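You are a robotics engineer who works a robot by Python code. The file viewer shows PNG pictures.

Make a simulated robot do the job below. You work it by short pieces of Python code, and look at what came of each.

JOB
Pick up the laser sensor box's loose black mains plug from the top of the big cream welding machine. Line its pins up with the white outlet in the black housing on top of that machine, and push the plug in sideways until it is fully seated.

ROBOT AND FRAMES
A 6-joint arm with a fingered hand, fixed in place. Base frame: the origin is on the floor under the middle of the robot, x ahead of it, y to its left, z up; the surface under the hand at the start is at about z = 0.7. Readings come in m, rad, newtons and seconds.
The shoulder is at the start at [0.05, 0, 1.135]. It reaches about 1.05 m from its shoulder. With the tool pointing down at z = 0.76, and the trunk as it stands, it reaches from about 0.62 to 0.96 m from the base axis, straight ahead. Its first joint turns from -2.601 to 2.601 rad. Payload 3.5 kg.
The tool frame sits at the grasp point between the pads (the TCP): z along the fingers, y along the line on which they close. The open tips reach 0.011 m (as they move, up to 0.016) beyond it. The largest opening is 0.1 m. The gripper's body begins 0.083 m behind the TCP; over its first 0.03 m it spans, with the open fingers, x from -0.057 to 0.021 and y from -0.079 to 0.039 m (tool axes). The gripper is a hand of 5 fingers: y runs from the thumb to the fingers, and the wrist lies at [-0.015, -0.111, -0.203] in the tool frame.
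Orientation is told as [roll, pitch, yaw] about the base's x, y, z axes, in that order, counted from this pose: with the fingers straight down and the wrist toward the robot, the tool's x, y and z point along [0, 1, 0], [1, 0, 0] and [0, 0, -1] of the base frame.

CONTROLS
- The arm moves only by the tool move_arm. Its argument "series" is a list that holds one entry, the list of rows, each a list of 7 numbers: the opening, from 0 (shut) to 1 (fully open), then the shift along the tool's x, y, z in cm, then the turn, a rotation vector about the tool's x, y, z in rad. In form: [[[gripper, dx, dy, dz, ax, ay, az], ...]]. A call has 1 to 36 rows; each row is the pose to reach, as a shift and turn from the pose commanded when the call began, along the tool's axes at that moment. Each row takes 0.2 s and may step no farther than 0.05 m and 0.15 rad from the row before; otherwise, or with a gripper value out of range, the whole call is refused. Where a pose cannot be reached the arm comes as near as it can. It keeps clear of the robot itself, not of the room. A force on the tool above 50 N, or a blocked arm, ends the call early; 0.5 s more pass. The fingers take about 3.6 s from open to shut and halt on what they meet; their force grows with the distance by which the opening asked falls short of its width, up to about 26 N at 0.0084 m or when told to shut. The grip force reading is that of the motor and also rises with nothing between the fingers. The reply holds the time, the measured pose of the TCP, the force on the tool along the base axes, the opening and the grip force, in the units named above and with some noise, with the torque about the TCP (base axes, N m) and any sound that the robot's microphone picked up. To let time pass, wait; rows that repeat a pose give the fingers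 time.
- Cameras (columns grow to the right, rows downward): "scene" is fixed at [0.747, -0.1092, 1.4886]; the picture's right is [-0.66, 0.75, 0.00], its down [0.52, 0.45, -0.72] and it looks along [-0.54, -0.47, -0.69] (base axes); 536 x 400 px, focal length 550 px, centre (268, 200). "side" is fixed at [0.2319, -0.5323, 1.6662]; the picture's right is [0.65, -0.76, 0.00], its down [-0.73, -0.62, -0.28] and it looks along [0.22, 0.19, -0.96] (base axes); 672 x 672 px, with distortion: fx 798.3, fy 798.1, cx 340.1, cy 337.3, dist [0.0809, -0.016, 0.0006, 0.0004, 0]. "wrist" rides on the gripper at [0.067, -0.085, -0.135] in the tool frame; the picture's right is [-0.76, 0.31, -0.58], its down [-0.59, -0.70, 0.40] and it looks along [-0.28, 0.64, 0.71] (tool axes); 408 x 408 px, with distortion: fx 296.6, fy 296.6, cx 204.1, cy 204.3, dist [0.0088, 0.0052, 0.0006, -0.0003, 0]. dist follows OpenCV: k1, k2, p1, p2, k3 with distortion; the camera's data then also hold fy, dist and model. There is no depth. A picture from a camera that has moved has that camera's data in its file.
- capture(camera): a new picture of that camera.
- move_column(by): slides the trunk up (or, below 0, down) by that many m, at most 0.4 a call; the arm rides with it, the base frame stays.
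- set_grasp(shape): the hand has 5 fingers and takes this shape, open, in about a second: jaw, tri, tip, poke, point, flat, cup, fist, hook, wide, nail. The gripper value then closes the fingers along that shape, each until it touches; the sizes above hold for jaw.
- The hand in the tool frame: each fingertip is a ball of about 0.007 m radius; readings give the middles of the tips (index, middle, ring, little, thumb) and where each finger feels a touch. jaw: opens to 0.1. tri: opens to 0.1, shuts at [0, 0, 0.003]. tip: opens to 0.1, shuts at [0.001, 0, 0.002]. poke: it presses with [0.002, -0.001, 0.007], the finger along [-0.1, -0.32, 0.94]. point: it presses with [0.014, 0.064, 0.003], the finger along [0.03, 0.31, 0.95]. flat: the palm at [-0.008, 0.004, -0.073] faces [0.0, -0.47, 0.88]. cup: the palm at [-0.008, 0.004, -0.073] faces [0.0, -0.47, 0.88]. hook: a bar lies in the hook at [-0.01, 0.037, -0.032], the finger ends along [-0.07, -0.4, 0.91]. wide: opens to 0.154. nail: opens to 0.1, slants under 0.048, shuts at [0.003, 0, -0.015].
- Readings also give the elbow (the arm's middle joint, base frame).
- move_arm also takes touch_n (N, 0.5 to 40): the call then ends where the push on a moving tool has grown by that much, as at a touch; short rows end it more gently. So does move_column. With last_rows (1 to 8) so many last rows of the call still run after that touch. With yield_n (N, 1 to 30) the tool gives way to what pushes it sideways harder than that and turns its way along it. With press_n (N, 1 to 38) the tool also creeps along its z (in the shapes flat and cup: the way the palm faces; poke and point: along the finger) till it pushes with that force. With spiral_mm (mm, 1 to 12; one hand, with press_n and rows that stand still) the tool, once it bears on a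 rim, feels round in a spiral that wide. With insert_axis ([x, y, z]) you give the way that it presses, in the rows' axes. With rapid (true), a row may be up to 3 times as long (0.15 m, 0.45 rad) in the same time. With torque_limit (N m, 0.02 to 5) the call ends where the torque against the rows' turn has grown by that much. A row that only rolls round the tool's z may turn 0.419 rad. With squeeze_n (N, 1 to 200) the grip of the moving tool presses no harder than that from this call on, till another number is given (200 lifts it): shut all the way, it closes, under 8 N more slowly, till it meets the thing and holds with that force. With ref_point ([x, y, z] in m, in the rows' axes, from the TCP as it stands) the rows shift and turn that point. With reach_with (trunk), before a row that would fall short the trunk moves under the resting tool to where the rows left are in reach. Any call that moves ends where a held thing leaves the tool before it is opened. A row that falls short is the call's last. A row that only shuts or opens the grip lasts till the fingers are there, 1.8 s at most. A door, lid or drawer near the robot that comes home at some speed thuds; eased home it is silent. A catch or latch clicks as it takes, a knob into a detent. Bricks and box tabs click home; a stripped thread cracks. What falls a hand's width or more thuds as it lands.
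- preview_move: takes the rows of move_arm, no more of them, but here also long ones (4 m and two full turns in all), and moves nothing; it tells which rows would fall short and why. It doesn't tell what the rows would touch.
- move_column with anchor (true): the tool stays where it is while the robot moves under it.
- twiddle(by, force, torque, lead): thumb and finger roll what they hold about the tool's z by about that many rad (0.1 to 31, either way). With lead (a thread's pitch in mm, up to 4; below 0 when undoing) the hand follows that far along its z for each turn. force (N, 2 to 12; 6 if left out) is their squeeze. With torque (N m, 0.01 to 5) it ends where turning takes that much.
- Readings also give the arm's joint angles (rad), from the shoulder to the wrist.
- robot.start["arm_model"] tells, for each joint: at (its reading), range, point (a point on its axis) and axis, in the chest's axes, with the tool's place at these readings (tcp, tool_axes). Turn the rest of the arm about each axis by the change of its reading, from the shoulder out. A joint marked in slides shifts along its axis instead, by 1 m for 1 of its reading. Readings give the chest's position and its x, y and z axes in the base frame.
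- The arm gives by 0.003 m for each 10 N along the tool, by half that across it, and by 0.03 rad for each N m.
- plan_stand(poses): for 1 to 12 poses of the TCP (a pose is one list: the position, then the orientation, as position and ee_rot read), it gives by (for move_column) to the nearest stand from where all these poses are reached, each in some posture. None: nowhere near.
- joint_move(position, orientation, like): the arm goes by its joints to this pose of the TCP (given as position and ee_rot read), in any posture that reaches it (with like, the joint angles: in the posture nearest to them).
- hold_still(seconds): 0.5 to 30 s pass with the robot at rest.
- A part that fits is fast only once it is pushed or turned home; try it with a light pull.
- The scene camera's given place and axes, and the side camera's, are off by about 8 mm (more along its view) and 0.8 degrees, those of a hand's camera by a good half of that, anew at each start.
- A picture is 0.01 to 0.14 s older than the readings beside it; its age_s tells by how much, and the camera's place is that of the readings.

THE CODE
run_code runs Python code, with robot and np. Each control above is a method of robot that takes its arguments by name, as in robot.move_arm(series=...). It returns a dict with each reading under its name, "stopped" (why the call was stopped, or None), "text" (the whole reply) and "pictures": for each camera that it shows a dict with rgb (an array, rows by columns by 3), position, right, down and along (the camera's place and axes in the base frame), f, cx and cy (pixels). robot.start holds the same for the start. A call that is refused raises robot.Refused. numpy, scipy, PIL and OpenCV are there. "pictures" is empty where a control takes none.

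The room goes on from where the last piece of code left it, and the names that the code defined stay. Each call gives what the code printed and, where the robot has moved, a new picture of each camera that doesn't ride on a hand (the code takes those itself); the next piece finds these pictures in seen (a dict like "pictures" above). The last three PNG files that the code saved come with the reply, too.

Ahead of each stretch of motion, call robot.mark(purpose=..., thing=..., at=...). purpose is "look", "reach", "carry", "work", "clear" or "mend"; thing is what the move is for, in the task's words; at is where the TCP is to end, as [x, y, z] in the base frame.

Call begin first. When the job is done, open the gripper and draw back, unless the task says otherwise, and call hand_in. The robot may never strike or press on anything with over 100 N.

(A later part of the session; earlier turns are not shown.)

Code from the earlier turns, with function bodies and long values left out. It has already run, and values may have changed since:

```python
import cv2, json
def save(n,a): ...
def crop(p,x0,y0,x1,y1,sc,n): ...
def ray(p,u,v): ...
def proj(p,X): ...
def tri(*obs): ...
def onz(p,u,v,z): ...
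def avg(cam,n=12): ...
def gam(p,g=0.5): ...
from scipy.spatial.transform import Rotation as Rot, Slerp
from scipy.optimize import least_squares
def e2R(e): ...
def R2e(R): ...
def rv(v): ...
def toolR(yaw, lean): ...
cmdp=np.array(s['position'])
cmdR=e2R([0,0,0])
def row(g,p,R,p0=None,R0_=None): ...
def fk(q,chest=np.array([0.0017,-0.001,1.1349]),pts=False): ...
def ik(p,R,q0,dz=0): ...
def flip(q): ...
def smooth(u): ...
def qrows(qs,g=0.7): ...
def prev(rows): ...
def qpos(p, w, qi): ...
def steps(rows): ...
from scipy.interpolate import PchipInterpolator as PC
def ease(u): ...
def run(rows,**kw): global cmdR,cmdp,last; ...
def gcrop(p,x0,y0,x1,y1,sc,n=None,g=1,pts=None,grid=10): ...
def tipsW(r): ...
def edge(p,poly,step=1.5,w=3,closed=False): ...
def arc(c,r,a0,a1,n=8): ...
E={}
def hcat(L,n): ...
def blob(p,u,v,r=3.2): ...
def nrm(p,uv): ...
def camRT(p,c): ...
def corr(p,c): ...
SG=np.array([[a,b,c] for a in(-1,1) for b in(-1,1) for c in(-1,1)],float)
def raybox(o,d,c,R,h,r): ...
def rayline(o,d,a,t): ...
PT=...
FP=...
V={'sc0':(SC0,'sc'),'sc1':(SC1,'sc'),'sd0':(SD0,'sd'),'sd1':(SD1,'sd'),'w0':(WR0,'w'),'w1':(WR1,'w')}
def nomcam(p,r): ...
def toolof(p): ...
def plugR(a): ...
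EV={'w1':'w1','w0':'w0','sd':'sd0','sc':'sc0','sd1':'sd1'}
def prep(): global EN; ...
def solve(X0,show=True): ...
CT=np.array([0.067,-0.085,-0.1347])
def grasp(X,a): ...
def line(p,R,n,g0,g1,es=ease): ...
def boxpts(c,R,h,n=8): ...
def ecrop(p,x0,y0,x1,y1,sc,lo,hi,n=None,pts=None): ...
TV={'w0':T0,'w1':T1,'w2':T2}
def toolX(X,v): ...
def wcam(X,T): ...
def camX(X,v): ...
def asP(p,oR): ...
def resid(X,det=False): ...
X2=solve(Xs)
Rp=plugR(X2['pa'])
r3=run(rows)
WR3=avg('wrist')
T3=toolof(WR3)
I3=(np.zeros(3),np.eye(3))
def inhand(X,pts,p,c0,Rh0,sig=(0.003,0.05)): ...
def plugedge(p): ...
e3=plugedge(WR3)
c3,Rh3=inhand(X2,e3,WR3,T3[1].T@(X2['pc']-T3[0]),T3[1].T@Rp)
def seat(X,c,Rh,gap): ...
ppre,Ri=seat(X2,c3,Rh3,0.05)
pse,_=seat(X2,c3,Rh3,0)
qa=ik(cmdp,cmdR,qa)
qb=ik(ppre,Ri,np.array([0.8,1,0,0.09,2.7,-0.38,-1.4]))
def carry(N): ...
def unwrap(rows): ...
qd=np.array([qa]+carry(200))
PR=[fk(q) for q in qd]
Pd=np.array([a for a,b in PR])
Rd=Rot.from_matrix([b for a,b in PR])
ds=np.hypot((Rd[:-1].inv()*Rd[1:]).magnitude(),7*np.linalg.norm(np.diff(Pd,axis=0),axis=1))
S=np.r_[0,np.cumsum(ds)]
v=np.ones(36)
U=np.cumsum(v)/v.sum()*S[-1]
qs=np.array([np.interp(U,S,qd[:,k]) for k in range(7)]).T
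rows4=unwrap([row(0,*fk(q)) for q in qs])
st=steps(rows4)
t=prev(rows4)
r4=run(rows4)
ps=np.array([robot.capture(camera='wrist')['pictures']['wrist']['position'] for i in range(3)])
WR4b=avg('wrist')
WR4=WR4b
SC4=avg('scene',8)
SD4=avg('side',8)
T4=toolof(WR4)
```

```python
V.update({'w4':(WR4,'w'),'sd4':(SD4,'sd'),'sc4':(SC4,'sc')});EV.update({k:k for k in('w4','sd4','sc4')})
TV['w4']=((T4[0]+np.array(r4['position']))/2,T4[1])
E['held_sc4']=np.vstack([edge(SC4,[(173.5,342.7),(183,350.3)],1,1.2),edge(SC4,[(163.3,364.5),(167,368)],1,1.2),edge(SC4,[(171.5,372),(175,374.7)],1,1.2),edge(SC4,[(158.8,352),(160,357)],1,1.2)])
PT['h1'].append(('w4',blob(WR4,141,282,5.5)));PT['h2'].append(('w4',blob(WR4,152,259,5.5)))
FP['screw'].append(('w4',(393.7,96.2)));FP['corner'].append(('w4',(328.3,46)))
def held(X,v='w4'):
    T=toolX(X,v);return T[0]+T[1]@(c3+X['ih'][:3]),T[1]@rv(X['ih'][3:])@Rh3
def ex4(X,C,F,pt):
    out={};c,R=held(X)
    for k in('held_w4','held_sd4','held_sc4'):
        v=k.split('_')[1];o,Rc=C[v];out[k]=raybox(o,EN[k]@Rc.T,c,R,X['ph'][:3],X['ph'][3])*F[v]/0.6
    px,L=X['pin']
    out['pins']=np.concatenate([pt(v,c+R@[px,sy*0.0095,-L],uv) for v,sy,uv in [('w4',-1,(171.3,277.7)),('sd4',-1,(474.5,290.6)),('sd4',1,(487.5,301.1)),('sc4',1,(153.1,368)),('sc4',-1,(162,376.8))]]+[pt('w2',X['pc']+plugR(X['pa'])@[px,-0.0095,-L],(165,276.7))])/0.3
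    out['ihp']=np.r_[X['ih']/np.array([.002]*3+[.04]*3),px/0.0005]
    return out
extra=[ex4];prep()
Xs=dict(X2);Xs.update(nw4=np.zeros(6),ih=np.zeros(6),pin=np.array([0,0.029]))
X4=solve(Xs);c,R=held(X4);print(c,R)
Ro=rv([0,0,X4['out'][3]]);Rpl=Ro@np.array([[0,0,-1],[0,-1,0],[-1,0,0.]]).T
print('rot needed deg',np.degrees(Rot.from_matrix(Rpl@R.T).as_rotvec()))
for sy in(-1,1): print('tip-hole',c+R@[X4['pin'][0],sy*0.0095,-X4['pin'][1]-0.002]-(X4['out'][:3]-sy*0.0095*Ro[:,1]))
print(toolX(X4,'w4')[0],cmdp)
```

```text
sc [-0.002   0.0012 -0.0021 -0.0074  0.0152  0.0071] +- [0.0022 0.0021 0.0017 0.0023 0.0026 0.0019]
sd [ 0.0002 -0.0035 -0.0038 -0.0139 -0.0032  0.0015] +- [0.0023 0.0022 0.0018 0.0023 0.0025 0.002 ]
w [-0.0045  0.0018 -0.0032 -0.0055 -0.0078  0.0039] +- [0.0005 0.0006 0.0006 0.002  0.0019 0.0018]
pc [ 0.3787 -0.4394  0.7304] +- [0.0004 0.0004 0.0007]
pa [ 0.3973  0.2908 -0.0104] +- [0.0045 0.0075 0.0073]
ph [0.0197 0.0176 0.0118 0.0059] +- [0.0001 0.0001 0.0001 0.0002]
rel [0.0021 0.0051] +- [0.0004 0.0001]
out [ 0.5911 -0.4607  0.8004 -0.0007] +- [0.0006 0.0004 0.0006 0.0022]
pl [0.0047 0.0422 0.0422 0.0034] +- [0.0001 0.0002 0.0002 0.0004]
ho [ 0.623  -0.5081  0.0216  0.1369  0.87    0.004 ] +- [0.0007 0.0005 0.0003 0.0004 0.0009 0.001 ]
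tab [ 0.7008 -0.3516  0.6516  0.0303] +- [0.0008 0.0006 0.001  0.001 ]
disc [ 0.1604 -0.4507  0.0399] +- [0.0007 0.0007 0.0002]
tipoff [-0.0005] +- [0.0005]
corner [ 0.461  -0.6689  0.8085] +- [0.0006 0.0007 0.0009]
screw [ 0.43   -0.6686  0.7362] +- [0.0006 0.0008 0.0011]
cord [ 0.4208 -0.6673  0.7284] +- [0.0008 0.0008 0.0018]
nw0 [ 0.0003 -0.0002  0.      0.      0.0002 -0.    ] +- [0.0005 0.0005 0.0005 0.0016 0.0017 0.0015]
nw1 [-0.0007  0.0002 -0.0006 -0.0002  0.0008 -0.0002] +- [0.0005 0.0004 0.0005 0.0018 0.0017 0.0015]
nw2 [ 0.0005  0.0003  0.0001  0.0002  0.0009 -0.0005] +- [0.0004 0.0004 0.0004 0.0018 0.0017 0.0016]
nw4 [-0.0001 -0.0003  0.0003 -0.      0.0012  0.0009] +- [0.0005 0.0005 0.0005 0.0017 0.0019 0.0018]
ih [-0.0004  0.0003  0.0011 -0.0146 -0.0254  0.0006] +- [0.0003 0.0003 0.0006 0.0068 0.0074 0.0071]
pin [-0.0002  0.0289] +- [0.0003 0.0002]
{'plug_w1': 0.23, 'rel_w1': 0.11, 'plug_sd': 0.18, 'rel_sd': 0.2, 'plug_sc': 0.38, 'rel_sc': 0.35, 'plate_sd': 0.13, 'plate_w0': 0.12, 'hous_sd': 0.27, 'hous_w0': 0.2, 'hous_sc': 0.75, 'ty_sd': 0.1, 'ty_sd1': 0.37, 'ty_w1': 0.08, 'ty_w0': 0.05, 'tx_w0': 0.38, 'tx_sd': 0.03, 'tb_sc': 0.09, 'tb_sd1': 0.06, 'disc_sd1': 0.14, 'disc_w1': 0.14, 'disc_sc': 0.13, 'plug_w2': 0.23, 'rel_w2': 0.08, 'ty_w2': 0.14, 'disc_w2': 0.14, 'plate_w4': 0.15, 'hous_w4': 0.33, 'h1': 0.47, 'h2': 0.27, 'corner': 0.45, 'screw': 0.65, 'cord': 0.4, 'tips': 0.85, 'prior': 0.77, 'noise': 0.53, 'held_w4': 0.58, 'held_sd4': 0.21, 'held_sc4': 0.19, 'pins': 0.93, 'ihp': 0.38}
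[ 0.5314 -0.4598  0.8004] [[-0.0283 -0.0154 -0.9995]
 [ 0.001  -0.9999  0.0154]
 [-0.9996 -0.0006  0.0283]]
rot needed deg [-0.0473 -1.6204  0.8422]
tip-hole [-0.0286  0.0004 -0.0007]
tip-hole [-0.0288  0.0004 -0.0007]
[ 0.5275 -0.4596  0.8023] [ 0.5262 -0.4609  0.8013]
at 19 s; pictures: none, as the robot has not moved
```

```python
dR=Rpl@R.T;T=toolX(X4,'w4')
cgoal=X4['out'][:3]-Ro[:,0]*(0.031+0.003)+Rpl@[0.0002,0,0]
tgoal=cgoal-dR@(c-T[0]);pgo=cmdp+tgoal-T[0];Rgo=dR@cmdR
rows5=line(pgo,Rgo,6,0,0);t=prev(rows5+[row(0,pgo+[0.035,0,0],Rgo)]);print(pgo,t,ik(pgo+[0.025,0,0],Rgo,qb))
assert t.startswith('every')
robot.mark(purpose='carry',thing='black mains plug',at=[float(x) for x in tgoal])
r5=run(rows5)
WR5=avg('wrist');SC5=avg('scene',8);SD5=avg('side',8);T5=toolof(WR5);print(T5[0],R2e(T5[1]),tgoal)
def locate(p,T,X,hide=lambda uv:(uv[:,0]>165)&(uv[:,1]>175)&(uv[:,1]<330)):
    # tool pose from the outlet plate's outline and visible ring
    Ro=rv([0,0,X['out'][3]]);oc=X['out'][:3];q=asP(p,wcam(X,T));h=X['pl'][:3];rr=X['pl'][3]
    sph=Rot.random(150,random_state=0).apply([rr,0,0]);pts=np.vstack([oc+Ro[:,0]*h[0]+Ro@(g*(h-rr))+sph for g in SG])
    hull=cv2.convexHull(proj(q,pts).astype(np.float32))[:,0];e=edge(p,np.vstack([hull,hull[:1]]),3,3.5);e=e[~hide(e)]
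    n=nrm(p,e)
    def f(x):
        o,R=wcam(X,(T[0]+x[:3],rv(x[3:])@T[1]));return np.r_[raybox(o,n@R.T,oc+Ro[:,0]*h[0],Ro,h,rr)*p['f']/0.4,x[:3]/0.002,x[3:]/0.003]
    r=least_squares(f,np.zeros(6),x_scale=0.01,loss='soft_l1');print('locate',r.x,np.sqrt(np.mean(r.fun**2))*0.4,len(e))
    return T[0]+r.x[:3],rv(r.x[3:])@T[1]
c4=c3+X4['ih'][:3];Rh4=rv(X4['ih'][3:])@Rh3
def status(T,c_=None,R_=None):
    c_=c4 if c_ is None else c_;R_=Rh4 if R_ is None else R_
    c=T[0]+T[1]@c_;R=T[1]@R_
    print('tool',T[0],'rot needed',np.degrees(Rot.from_matrix(Rpl@R.T).as_rotvec()),'face gap',X4['out'][0]-c[0]-X4['ph'][2])
    for sy in(-1,1): print('tip-hole',c+R@[X4['pin'][0],sy*0.0095,-X4['pin'][1]-0.002]-(X4['out'][:3]-sy*0.0095*Ro[:,1]))
status(locate(WR4,T4,X4));L5=locate(WR5,T5,X4);status(L5)
hcat([gcrop(WR5,140,205,255,305,7,None,0.8,E['held_w4']),gcrop(SD5,455,255,520,320,11,None,0.7)],'a.png')
```

```text
[ 0.5518 -0.4618  0.801 ] every row is in reach [ 0.8244  1.0014  0.      0.0862  2.7319 -0.4222 -1.3439]
clock: 20.5
position: [0.5534, -0.4601, 0.8017]
ee_rot: [1.359, 0.01, -1.57]
contact_force: [0.1, 0.7, -1.0]
torque: [-0.02, 0.03, 0.04]
gripper_width: 0.0274
finger_force: 26.0
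shape: tri
fingertips: [[0.0083, 0.0219, 0.004], [-0.0079, 0.0219, 0.0023], [-0.0232, -0.0191, -0.0549], [-0.0317, -0.0167, -0.0636], [0.0005, -0.0232, 0.0019]]
touch: [[0.0083, 0.0182, 0.0033], [-0.0083, 0.0171, 0.0033], -, -, [-0.0005, -0.0181, 0.0022]]
joint angles: [0.859, 0.988, 0.0, 0.073, 2.665, -0.45, -1.292]
elbow: [0.2984, -0.289, 0.8838]
joints allow a turn about the tool's z of: [0.175, -2.443]
trunk travel left (down, up): [-0.63, 0.08]
chest position: [0.0006, -0.001, 1.1356]
chest axes: [[1.0, 0.0, -0.0003], [0.0, 1.0, 0.0003], [0.0003, -0.0003, 1.0]]
cmd [ 0.5518 -0.4618  0.801 ] [ 1.3577  0.0096 -1.5734]
[ 0.5537 -0.4591  0.8019] [ 1.3605  0.0084 -1.5688] [ 0.5531 -0.4605  0.8019]
locate [-0.0016 -0.0004  0.0004  0.0015  0.0015  0.0023] 0.08907087400059036 122
tool [ 0.5275 -0.4597  0.8023] rot needed [-0.1334 -1.6402  0.7616] face gap 0.047856144374656066
tip-hole [-0.0286  0.0004 -0.0007]
tip-hole [-0.0289  0.0004 -0.0008]
locate [-0.0005 -0.0011  0.0004  0.0032  0.0018  0.0009] 0.0901620002848158 114
tool [ 0.5532 -0.4601  0.8023] rot needed [ 0.0719  0.2127 -0.3649] face gap 0.022053963369705602
tip-hole [-0.003   0.0006  0.0004]
tip-hole [-0.0029  0.0006  0.0004]
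at 21 s; pictures: scene, side, a.png
```

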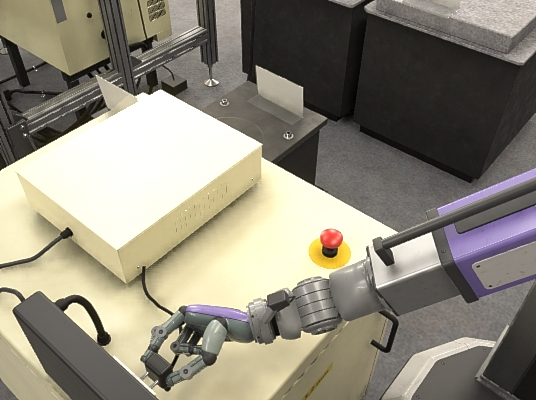

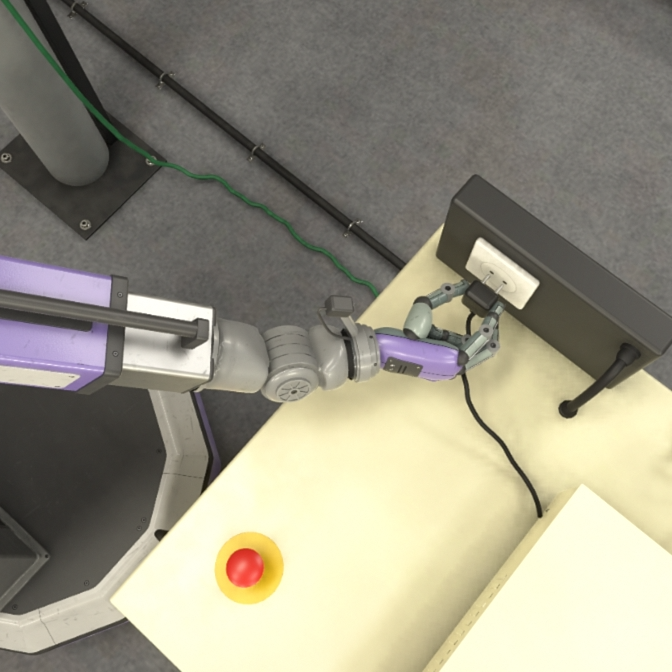

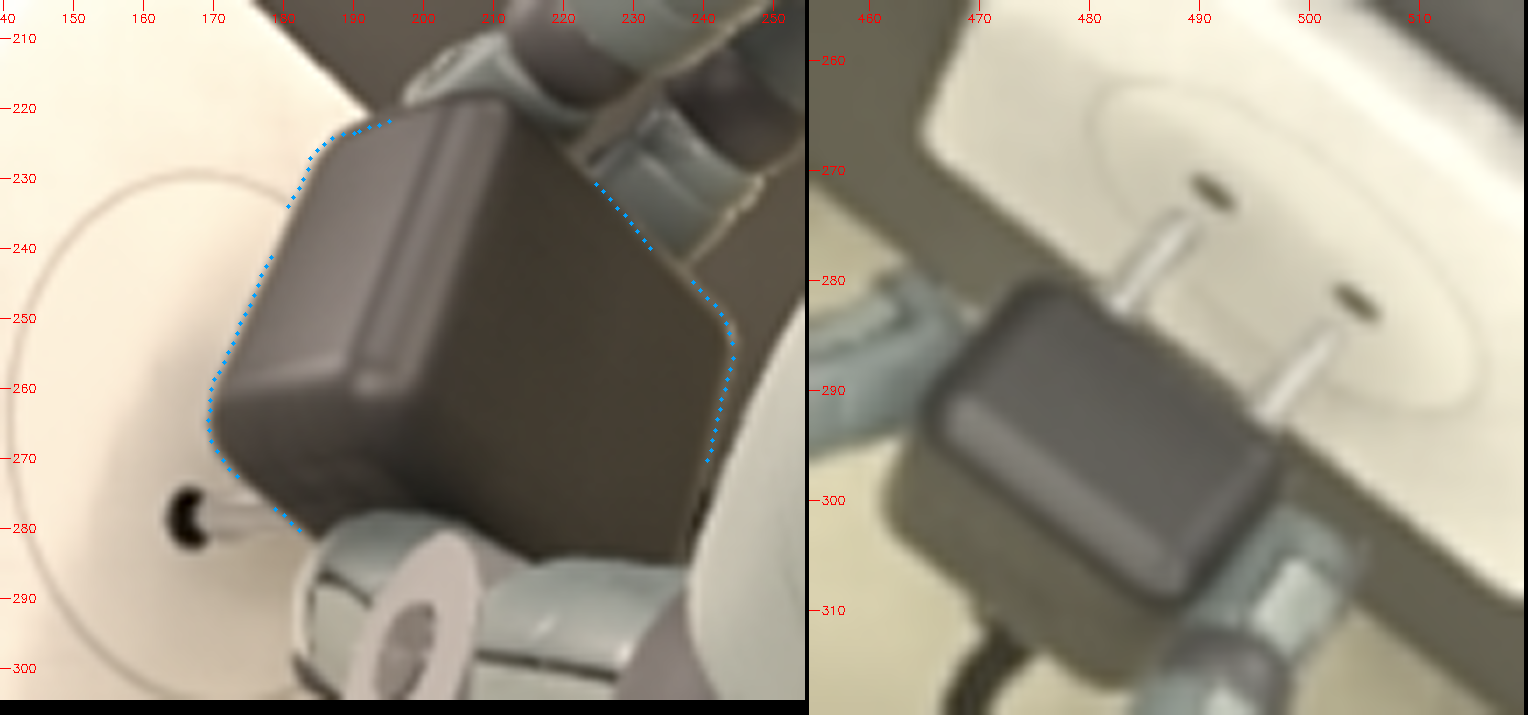

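```python
lat=np.array([0,-0.0004,-0.0003])
xs=np.r_[0.001,0.0025,np.arange(0.0045,0.031,0.002)]
rows6=[row(0,cmdp+lat*min(1,x/0.002)+[x,0,0],cmdR) for x in xs]
robot.mark(purpose='work',thing='black mains plug into the white outlet',at=[float(x) for x in L5[0]+lat+[0.022,0,0]])
r6=run(rows6,touch_n=22)
def look(n='a.png'):
    W=avg('wrist');S=avg('side',8);C=avg('scene',8);L=locate(W,toolof(W),X4);status(L)
    hcat([gcrop(W,140,205,255,305,7,None,0.8,E['held_w4']),gcrop(S,460,245,525,310,11,None,0.7)],n);return W,S,C,L
WR6,SD6,SC6,L6=look()
```

```text
clock: 24.2
position: [0.5766, -0.4613, 0.8033]
ee_rot: [1.361, 0.012, -1.572]
contact_force: [-16.8, -0.8, 0.4]
torque: [0.01, 0.04, 0.08]
gripper_width: 0.0281
finger_force: 26.4
shape: tri
fingertips: [[0.0071, 0.0222, 0.0046], [-0.0104, 0.0221, 0.0032], [-0.0232, -0.0191, -0.0549], [-0.0317, -0.0167, -0.0636], [-0.0011, -0.023, 0.0016]]
touch: [[0.0076, 0.0192, 0.0041], [-0.0099, 0.0178, 0.0034], -, -, [-0.0001, -0.0187, 0.0022]]
joint angles: [0.82, 1.004, 0.0, 0.086, 2.738, -0.419, -1.346]
elbow: [0.317, -0.2863, 0.8876]
joints allow a turn about the tool's z of: [0.175, -2.443]
trunk travel left (down, up): [-0.63, 0.08]
chest position: [-0.0011, -0.0009, 1.1346]
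chest axes: [[1.0, -0.0001, 0.0011], [0.0001, 1.0, 0.0002], [-0.0011, -0.0002, 1.0]]
heard: snap
cmd [ 0.5823 -0.4622  0.8007] [ 1.3577  0.0096 -1.5734]
locate [-0.0008 -0.0002  0.0015  0.001   0.0004 -0.0004] 0.06803746325548532 107
tool [ 0.5763 -0.4607  0.8033] rot needed [ 0.0391  0.3504 -0.2186] face gap -0.0010645586721727603
tip-hole [ 0.0202 -0.0001  0.0015]
tip-hole [ 0.0202 -0.0001  0.0015]
at 24 s; pictures: scene, side, a.png
```

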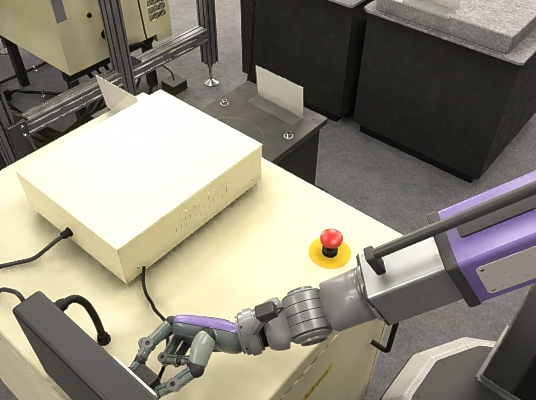

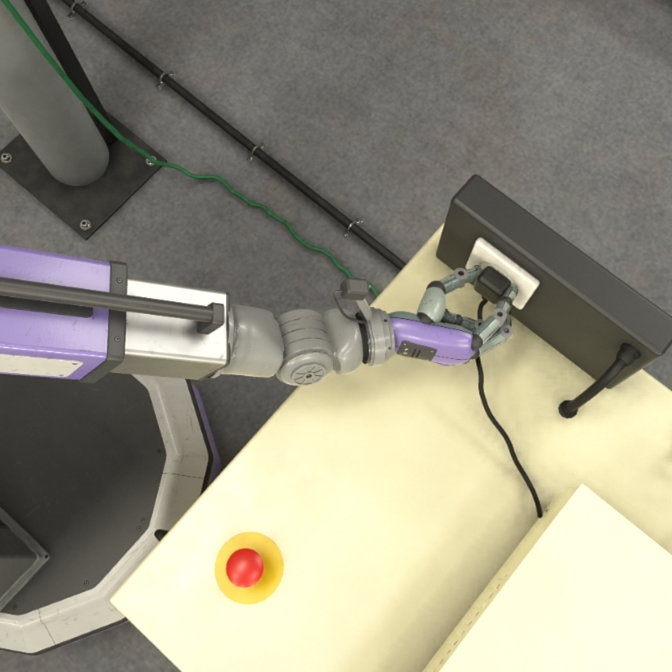

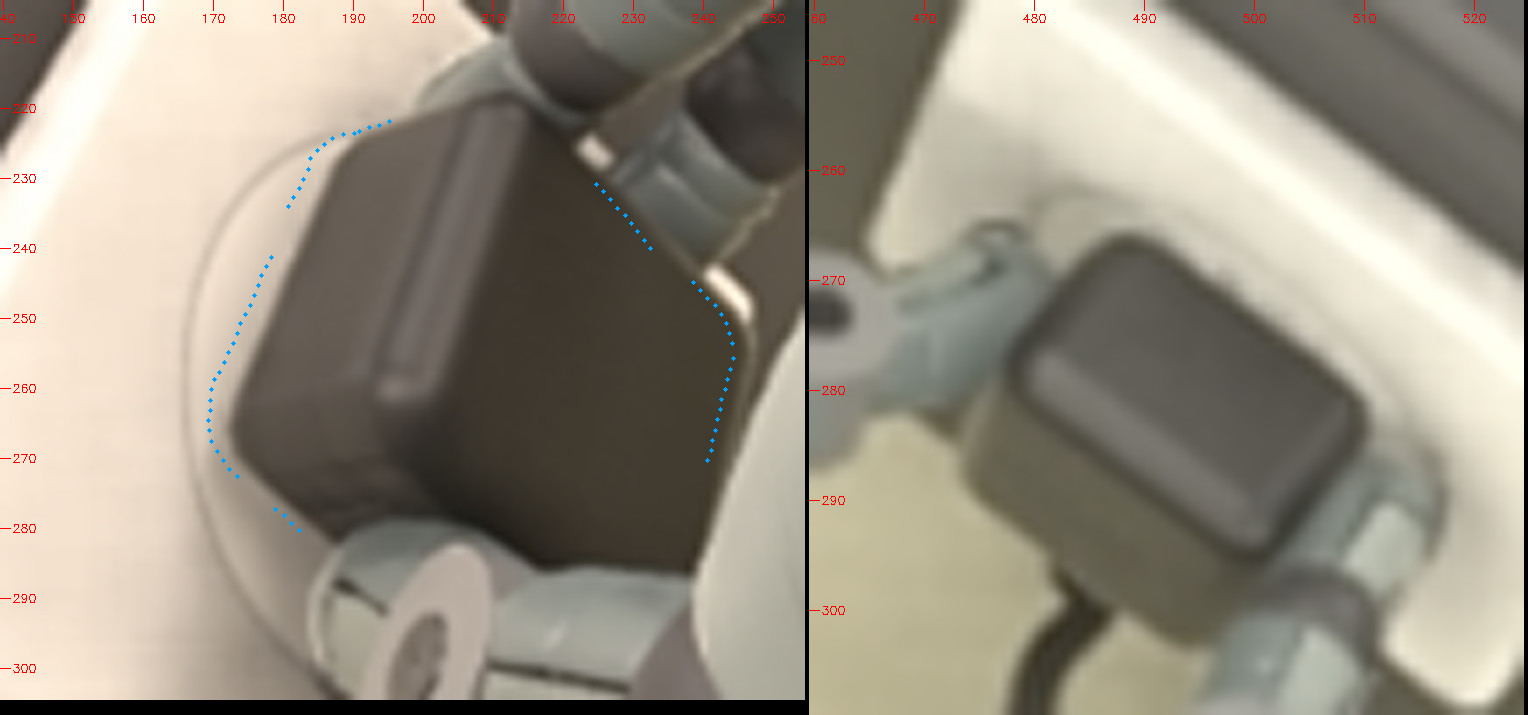

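```python
def fitplug(obs):
    c0=X4['out'][:3]-Ro[:,0]*X4['ph'][2]
    def f(x): return np.concatenate([raybox(o,nrm(p,e)@R.T,c0+x[:3],rv(x[3:])@Rpl,X4['ph'][:3],X4['ph'][3])*p['f']/0.3 for p,(o,R),e in obs]+[x[:3]/0.005,x[3:]/0.03])
    r=least_squares(f,np.zeros(6),x_scale=0.01,loss='soft_l1');print('offset from flush mm',r.x[:3]*1000,'deg',np.degrees(r.x[3:]),'rms',np.sqrt(np.mean(r.fun**2))*.3)
ew=np.vstack([edge(WR6,[(185,280),(174,270),(172.3,265),(173.5,260),(188,227),(191,224),(197,222)],w=1.5),edge(WR6,[(240,245),(246,251),(247.3,256),(244,269)],w=1.5)])
es=np.vstack([edge(SD6,[(483,269),(486,266),(489.5,265.5),(495,269)],1,1.5),edge(SD6,[(501,273.3),(509,279.5),(510.5,282.5),(509.7,285)],1,1.5),edge(SD6,[(474.3,284),(473.3,286),(475,289.3),(480.5,293.5)],1,1.5),edge(SD6,[(488,299.5),(493.5,303)],1,1.5)])
fitplug([(WR6,wcam(X4,L6),ew),(SD6,camRT(SD6,X4['sd']),es)])
def outline(q):
    h=X4['ph'][:3];rr=X4['ph'][3];c0=X4['out'][:3]-Ro[:,0]*h[2];sph=Rot.random(400,random_state=0).apply([rr,0,0])
    H=cv2.convexHull(proj(q,np.vstack([c0+Rpl@(g*(h-rr))+sph for g in SG])).astype(np.float32))[:,0];H=np.vstack([H,H[:1]])
    S=np.r_[0,np.cumsum(np.linalg.norm(np.diff(H,axis=0),axis=1))];u=np.arange(0,S[-1],1.5);return np.c_[np.interp(u,S,H[:,0]),np.interp(u,S,H[:,1])]
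hcat([gcrop(SD6,460,245,525,310,11,None,0.7,outline(corr(SD6,X4['sd']))),gcrop(SC6,115,345,180,400,12,None,0.7,outline(corr(SC6,X4['sc'])))],'a.png')
```

```text
offset from flush mm [-0.1656 -0.4864 -0.1465] deg [0.1078 0.0528 0.6561] rms 0.48300943499373444
at 24 s; pictures: a.png
```

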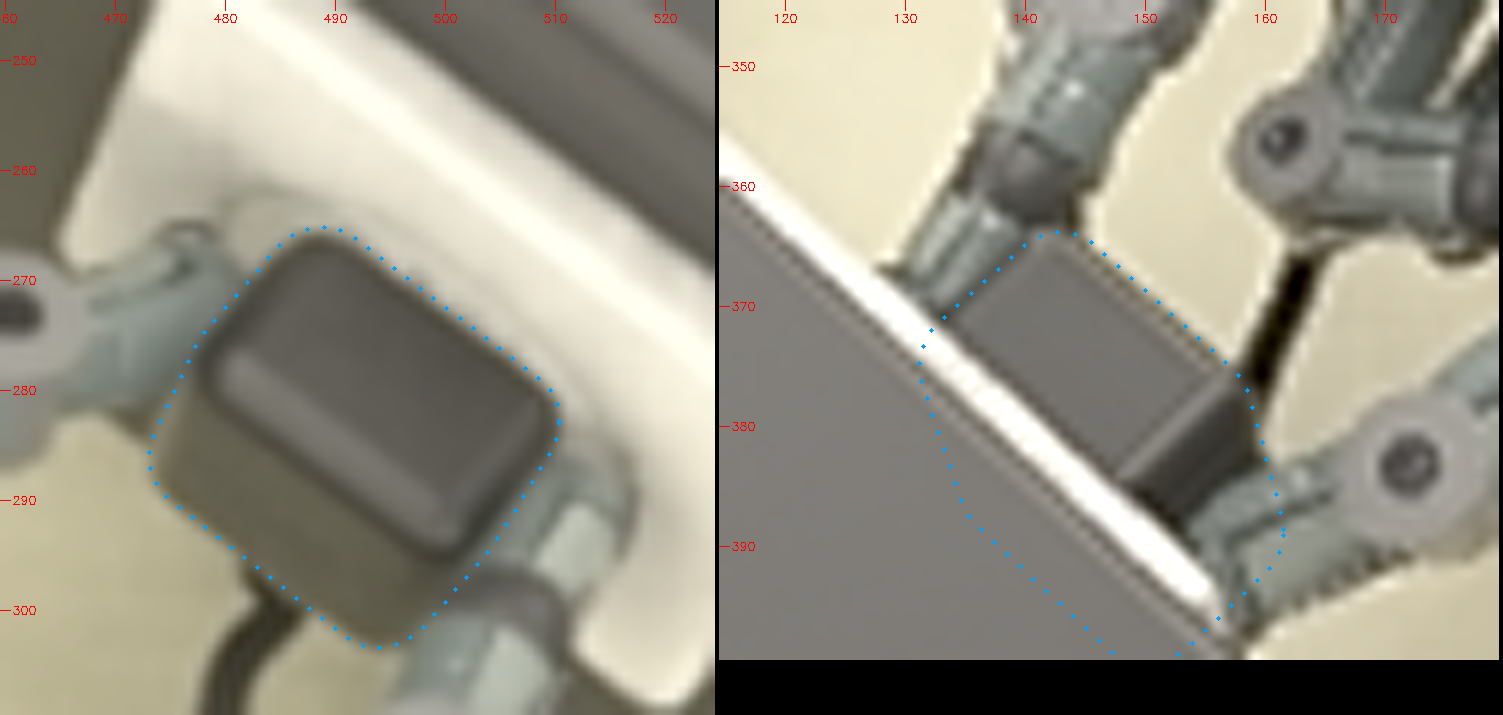

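```python
robot.mark(purpose='work',thing='black mains plug, light pull to check it holds',at=[0.574,-0.461,0.802])
r7=run([row(0,cmdp-[x,0,0],cmdR) for x in (0.003,0.006,0.0085,0.010,0.010,0.010)])
WR7,SD7,SC7,L7=look()
def edges_seated(W,S):
    out=[]
    for p,oR,keep in ((W[0],wcam(X4,W[1]),W[2]),(S[0],camRT(S[0],X4['sd']),S[1])):
        H=outline(asP(p,oR));e=edge(p,H,1.5,1.5);out.append((p,oR,e[keep(e)]))
    return out
kw=lambda e:((e[:,0]<195)&(e[:,1]<277))|((e[:,0]>238)&(e[:,1]<268))
ks=lambda e:((e[:,0]>484)&(e[:,1]<284))|((e[:,0]<480)&(e[:,1]>285))
fitplug(edges_seated((WR6,L6,kw),(SD6,ks)));fitplug(edges_seated((WR7,L7,kw),(SD7,ks)))
```

```text
clock: 25.4
position: [0.5755, -0.4606, 0.8024]
ee_rot: [1.361, 0.009, -1.57]
contact_force: [4.1, -0.9, 1.8]
mean force: [3.87, -1.48, 1.78]
torque: [-0.02, -0.02, 0.02]
gripper_width: 0.0278
finger_force: 25.6
shape: tri
fingertips: [[0.0071, 0.0222, 0.0046], [-0.0104, 0.0221, 0.0032], [-0.0232, -0.0191, -0.0549], [-0.0317, -0.0167, -0.0636], [-0.0002, -0.0231, 0.0017]]
touch: [[0.0083, 0.0173, 0.0034], [-0.0101, 0.0175, 0.0033], -, -, [-0.0002, -0.018, 0.0018]]
joint angles: [0.826, 1.002, 0.0, 0.086, 2.726, -0.426, -1.339]
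elbow: [0.3169, -0.2883, 0.8855]
joints allow a turn about the tool's z of: [0.175, -2.443]
trunk travel left (down, up): [-0.63, 0.08]
chest position: [0.0005, -0.0006, 1.1342]
chest axes: [[1.0, 0.0002, -0.0005], [-0.0002, 1.0, 0.0003], [0.0005, -0.0003, 1.0]]
cmd [ 0.5723 -0.4622  0.8007] [ 1.3577  0.0096 -1.5734]
locate [-0.0016 -0.0012  0.0007 -0.0027  0.0069 -0.0034] 0.5324331887962477 102
tool [ 0.5756 -0.4603  0.8028] rot needed [ 0.3741 -0.006  -0.1689] face gap -0.00032598003555134834
tip-hole [0.0194 0.0003 0.0007]
tip-hole [0.0195 0.0003 0.0008]
offset from flush mm [-0.1248 -0.5143 -0.1521] deg [-0.1129 -0.0304  0.7949] rms 0.40596277456690266
offset from flush mm [ 0.2438 -0.2626 -0.1808] deg [-0.6389 -0.9118  1.0926] rms 0.3547844535338599
at 25 s; pictures: scene, side, a.png
```

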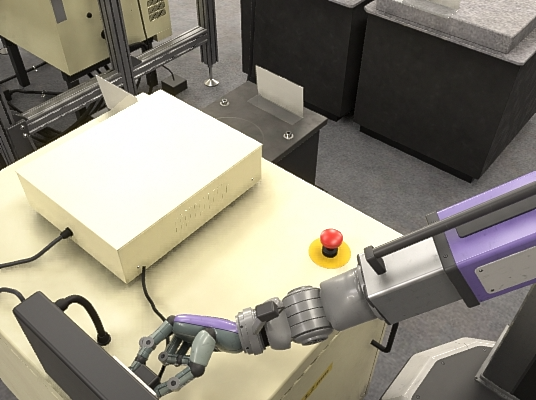

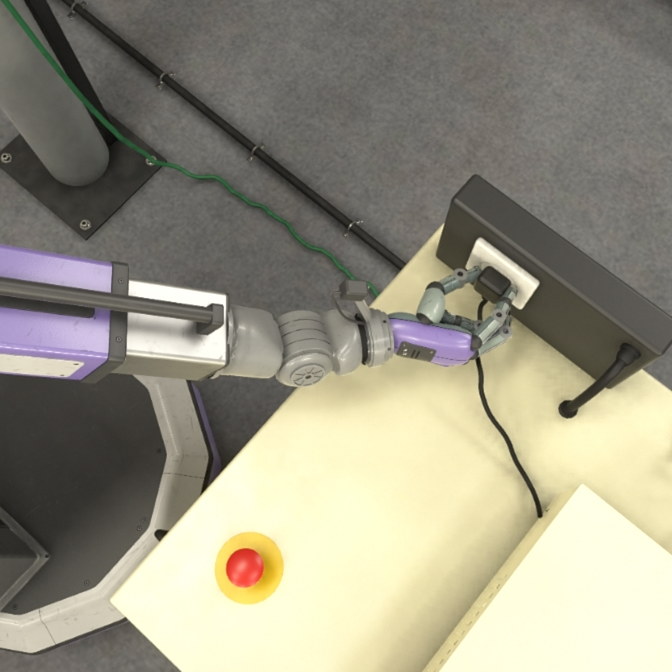

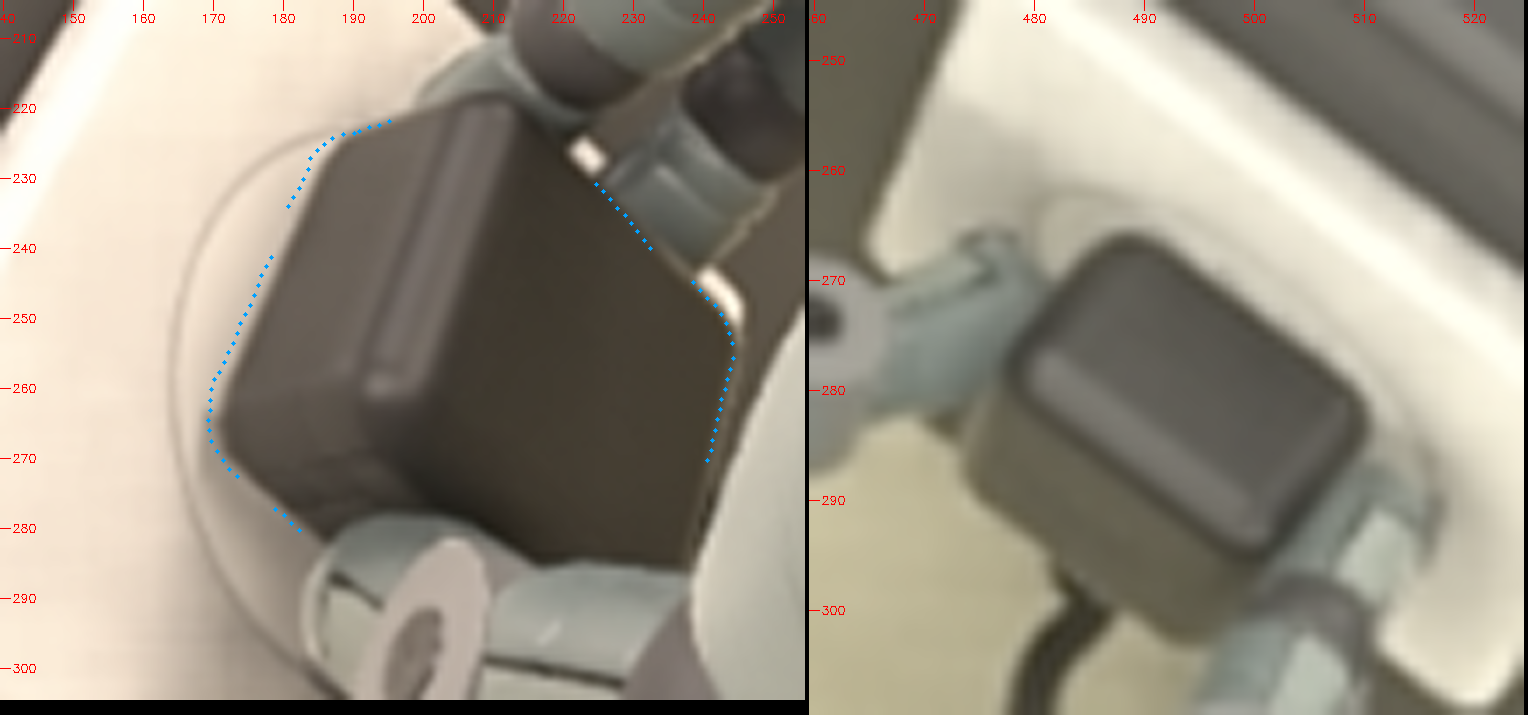

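```python
pend=cmdp+[-0.10,0,0.04]
rows8=[row(0.5,cmdp,cmdR)]+[row(0.5+0.3*u,cmdp+np.array([-0.10*u,0,0.04*u**1.5]),cmdR) for u in ease(np.linspace(0,1,10)[1:])]
t=prev(rows8);print(t);assert t.startswith('every')
robot.mark(purpose='clear',thing='black mains plug',at=[float(x) for x in pend])
r8=run(rows8)
WR8=avg('wrist');SD8=avg('side',8);SC8=avg('scene',8)
L8=locate(WR8,toolof(WR8),X4);L8=locate(WR8,L8,X4)
ob=[(p,oR,edge(p,outline(asP(p,oR)),1.5,1.5)) for p,oR in ((WR8,wcam(X4,L8)),(SD8,camRT(SD8,X4['sd'])))];fitplug(ob)
hcat([gcrop(WR8,60,210,210,360,5,None,0.8,outline(asP(WR8,wcam(X4,L8)))),gcrop(SD8,460,245,525,310,11,None,0.7,outline(corr(SD8,X4['sd'])))],'a.png')
```

```text
every row is in reach
clock: 29.1
position: [0.4725, -0.4603, 0.8406]
ee_rot: [1.361, 0.01, -1.57]
contact_force: [-0.3, 0.2, 0.6]
torque: [0.0, -0.03, -0.02]
gripper_width: 0.0805
finger_force: 0.1
shape: tri
fingertips: [[0.0087, 0.0475, 0.003], [-0.0089, 0.0476, 0.0041], [-0.0232, -0.0161, -0.0401], [-0.0341, -0.0163, -0.0494], [-0.0006, -0.048, 0.0024]]
joint angles: [1.005, 1.002, 0.0, 0.01, 2.377, -0.511, -1.058]
elbow: [0.2272, -0.278, 0.9259]
joints allow a turn about the tool's z of: [0.0, -2.618]
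trunk travel left (down, up): [-0.63, 0.08]
chest position: [-0.0005, 0.0, 1.1355]
chest axes: [[1.0, 0.0, 0.0], [0.0, 1.0, 0.0003], [0.0, -0.0003, 1.0]]
cmd [ 0.4723 -0.4622  0.8407] [ 1.3577  0.0096 -1.5734]
locate [-0.0006 -0.0004  0.0014  0.0005  0.0027  0.0004] 0.6050478682874194 110
locate [ 0.0001 -0.0001  0.0002  0.0005  0.0016  0.0002] 0.5622356493864381 107
offset from flush mm [-0.1524 -0.2999 -0.2267] deg [0.1625 0.3821 1.4817] rms 0.37404269205101376
at 29 s; pictures: scene, side, a.png
```

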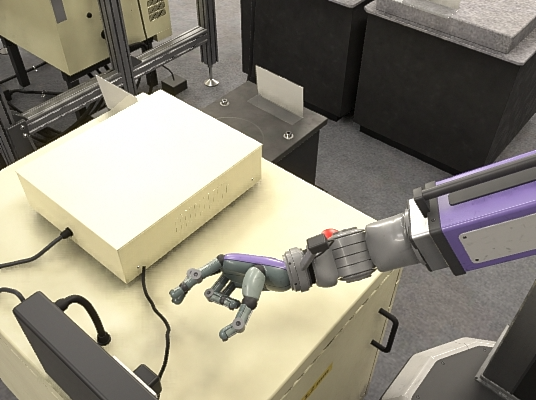

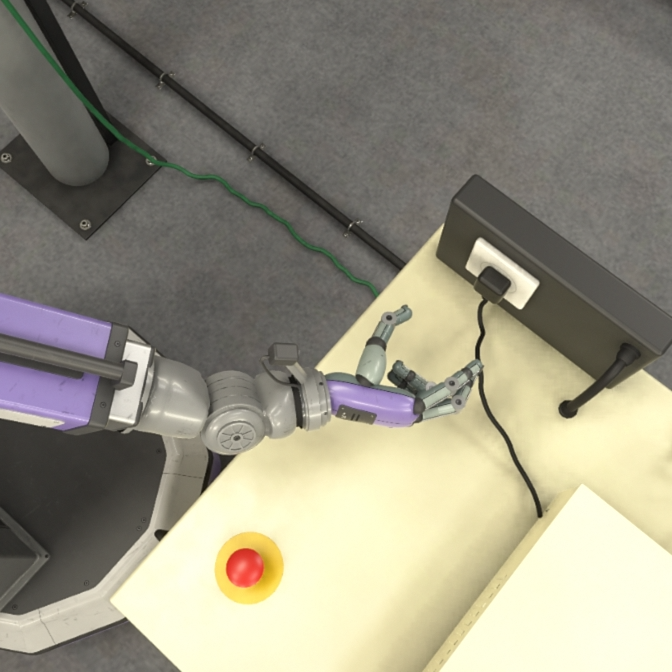

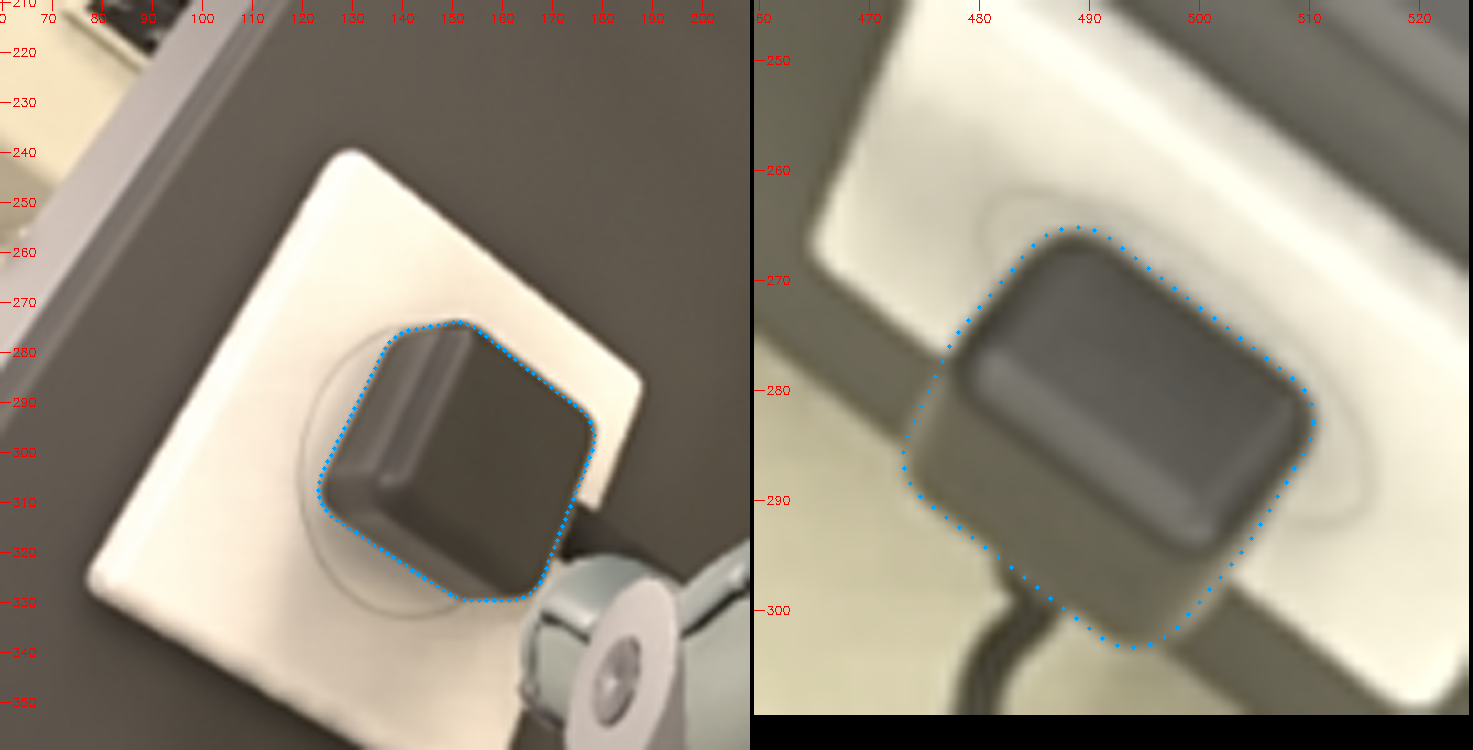

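Request:
hand_in()

```text
Handed in.
```

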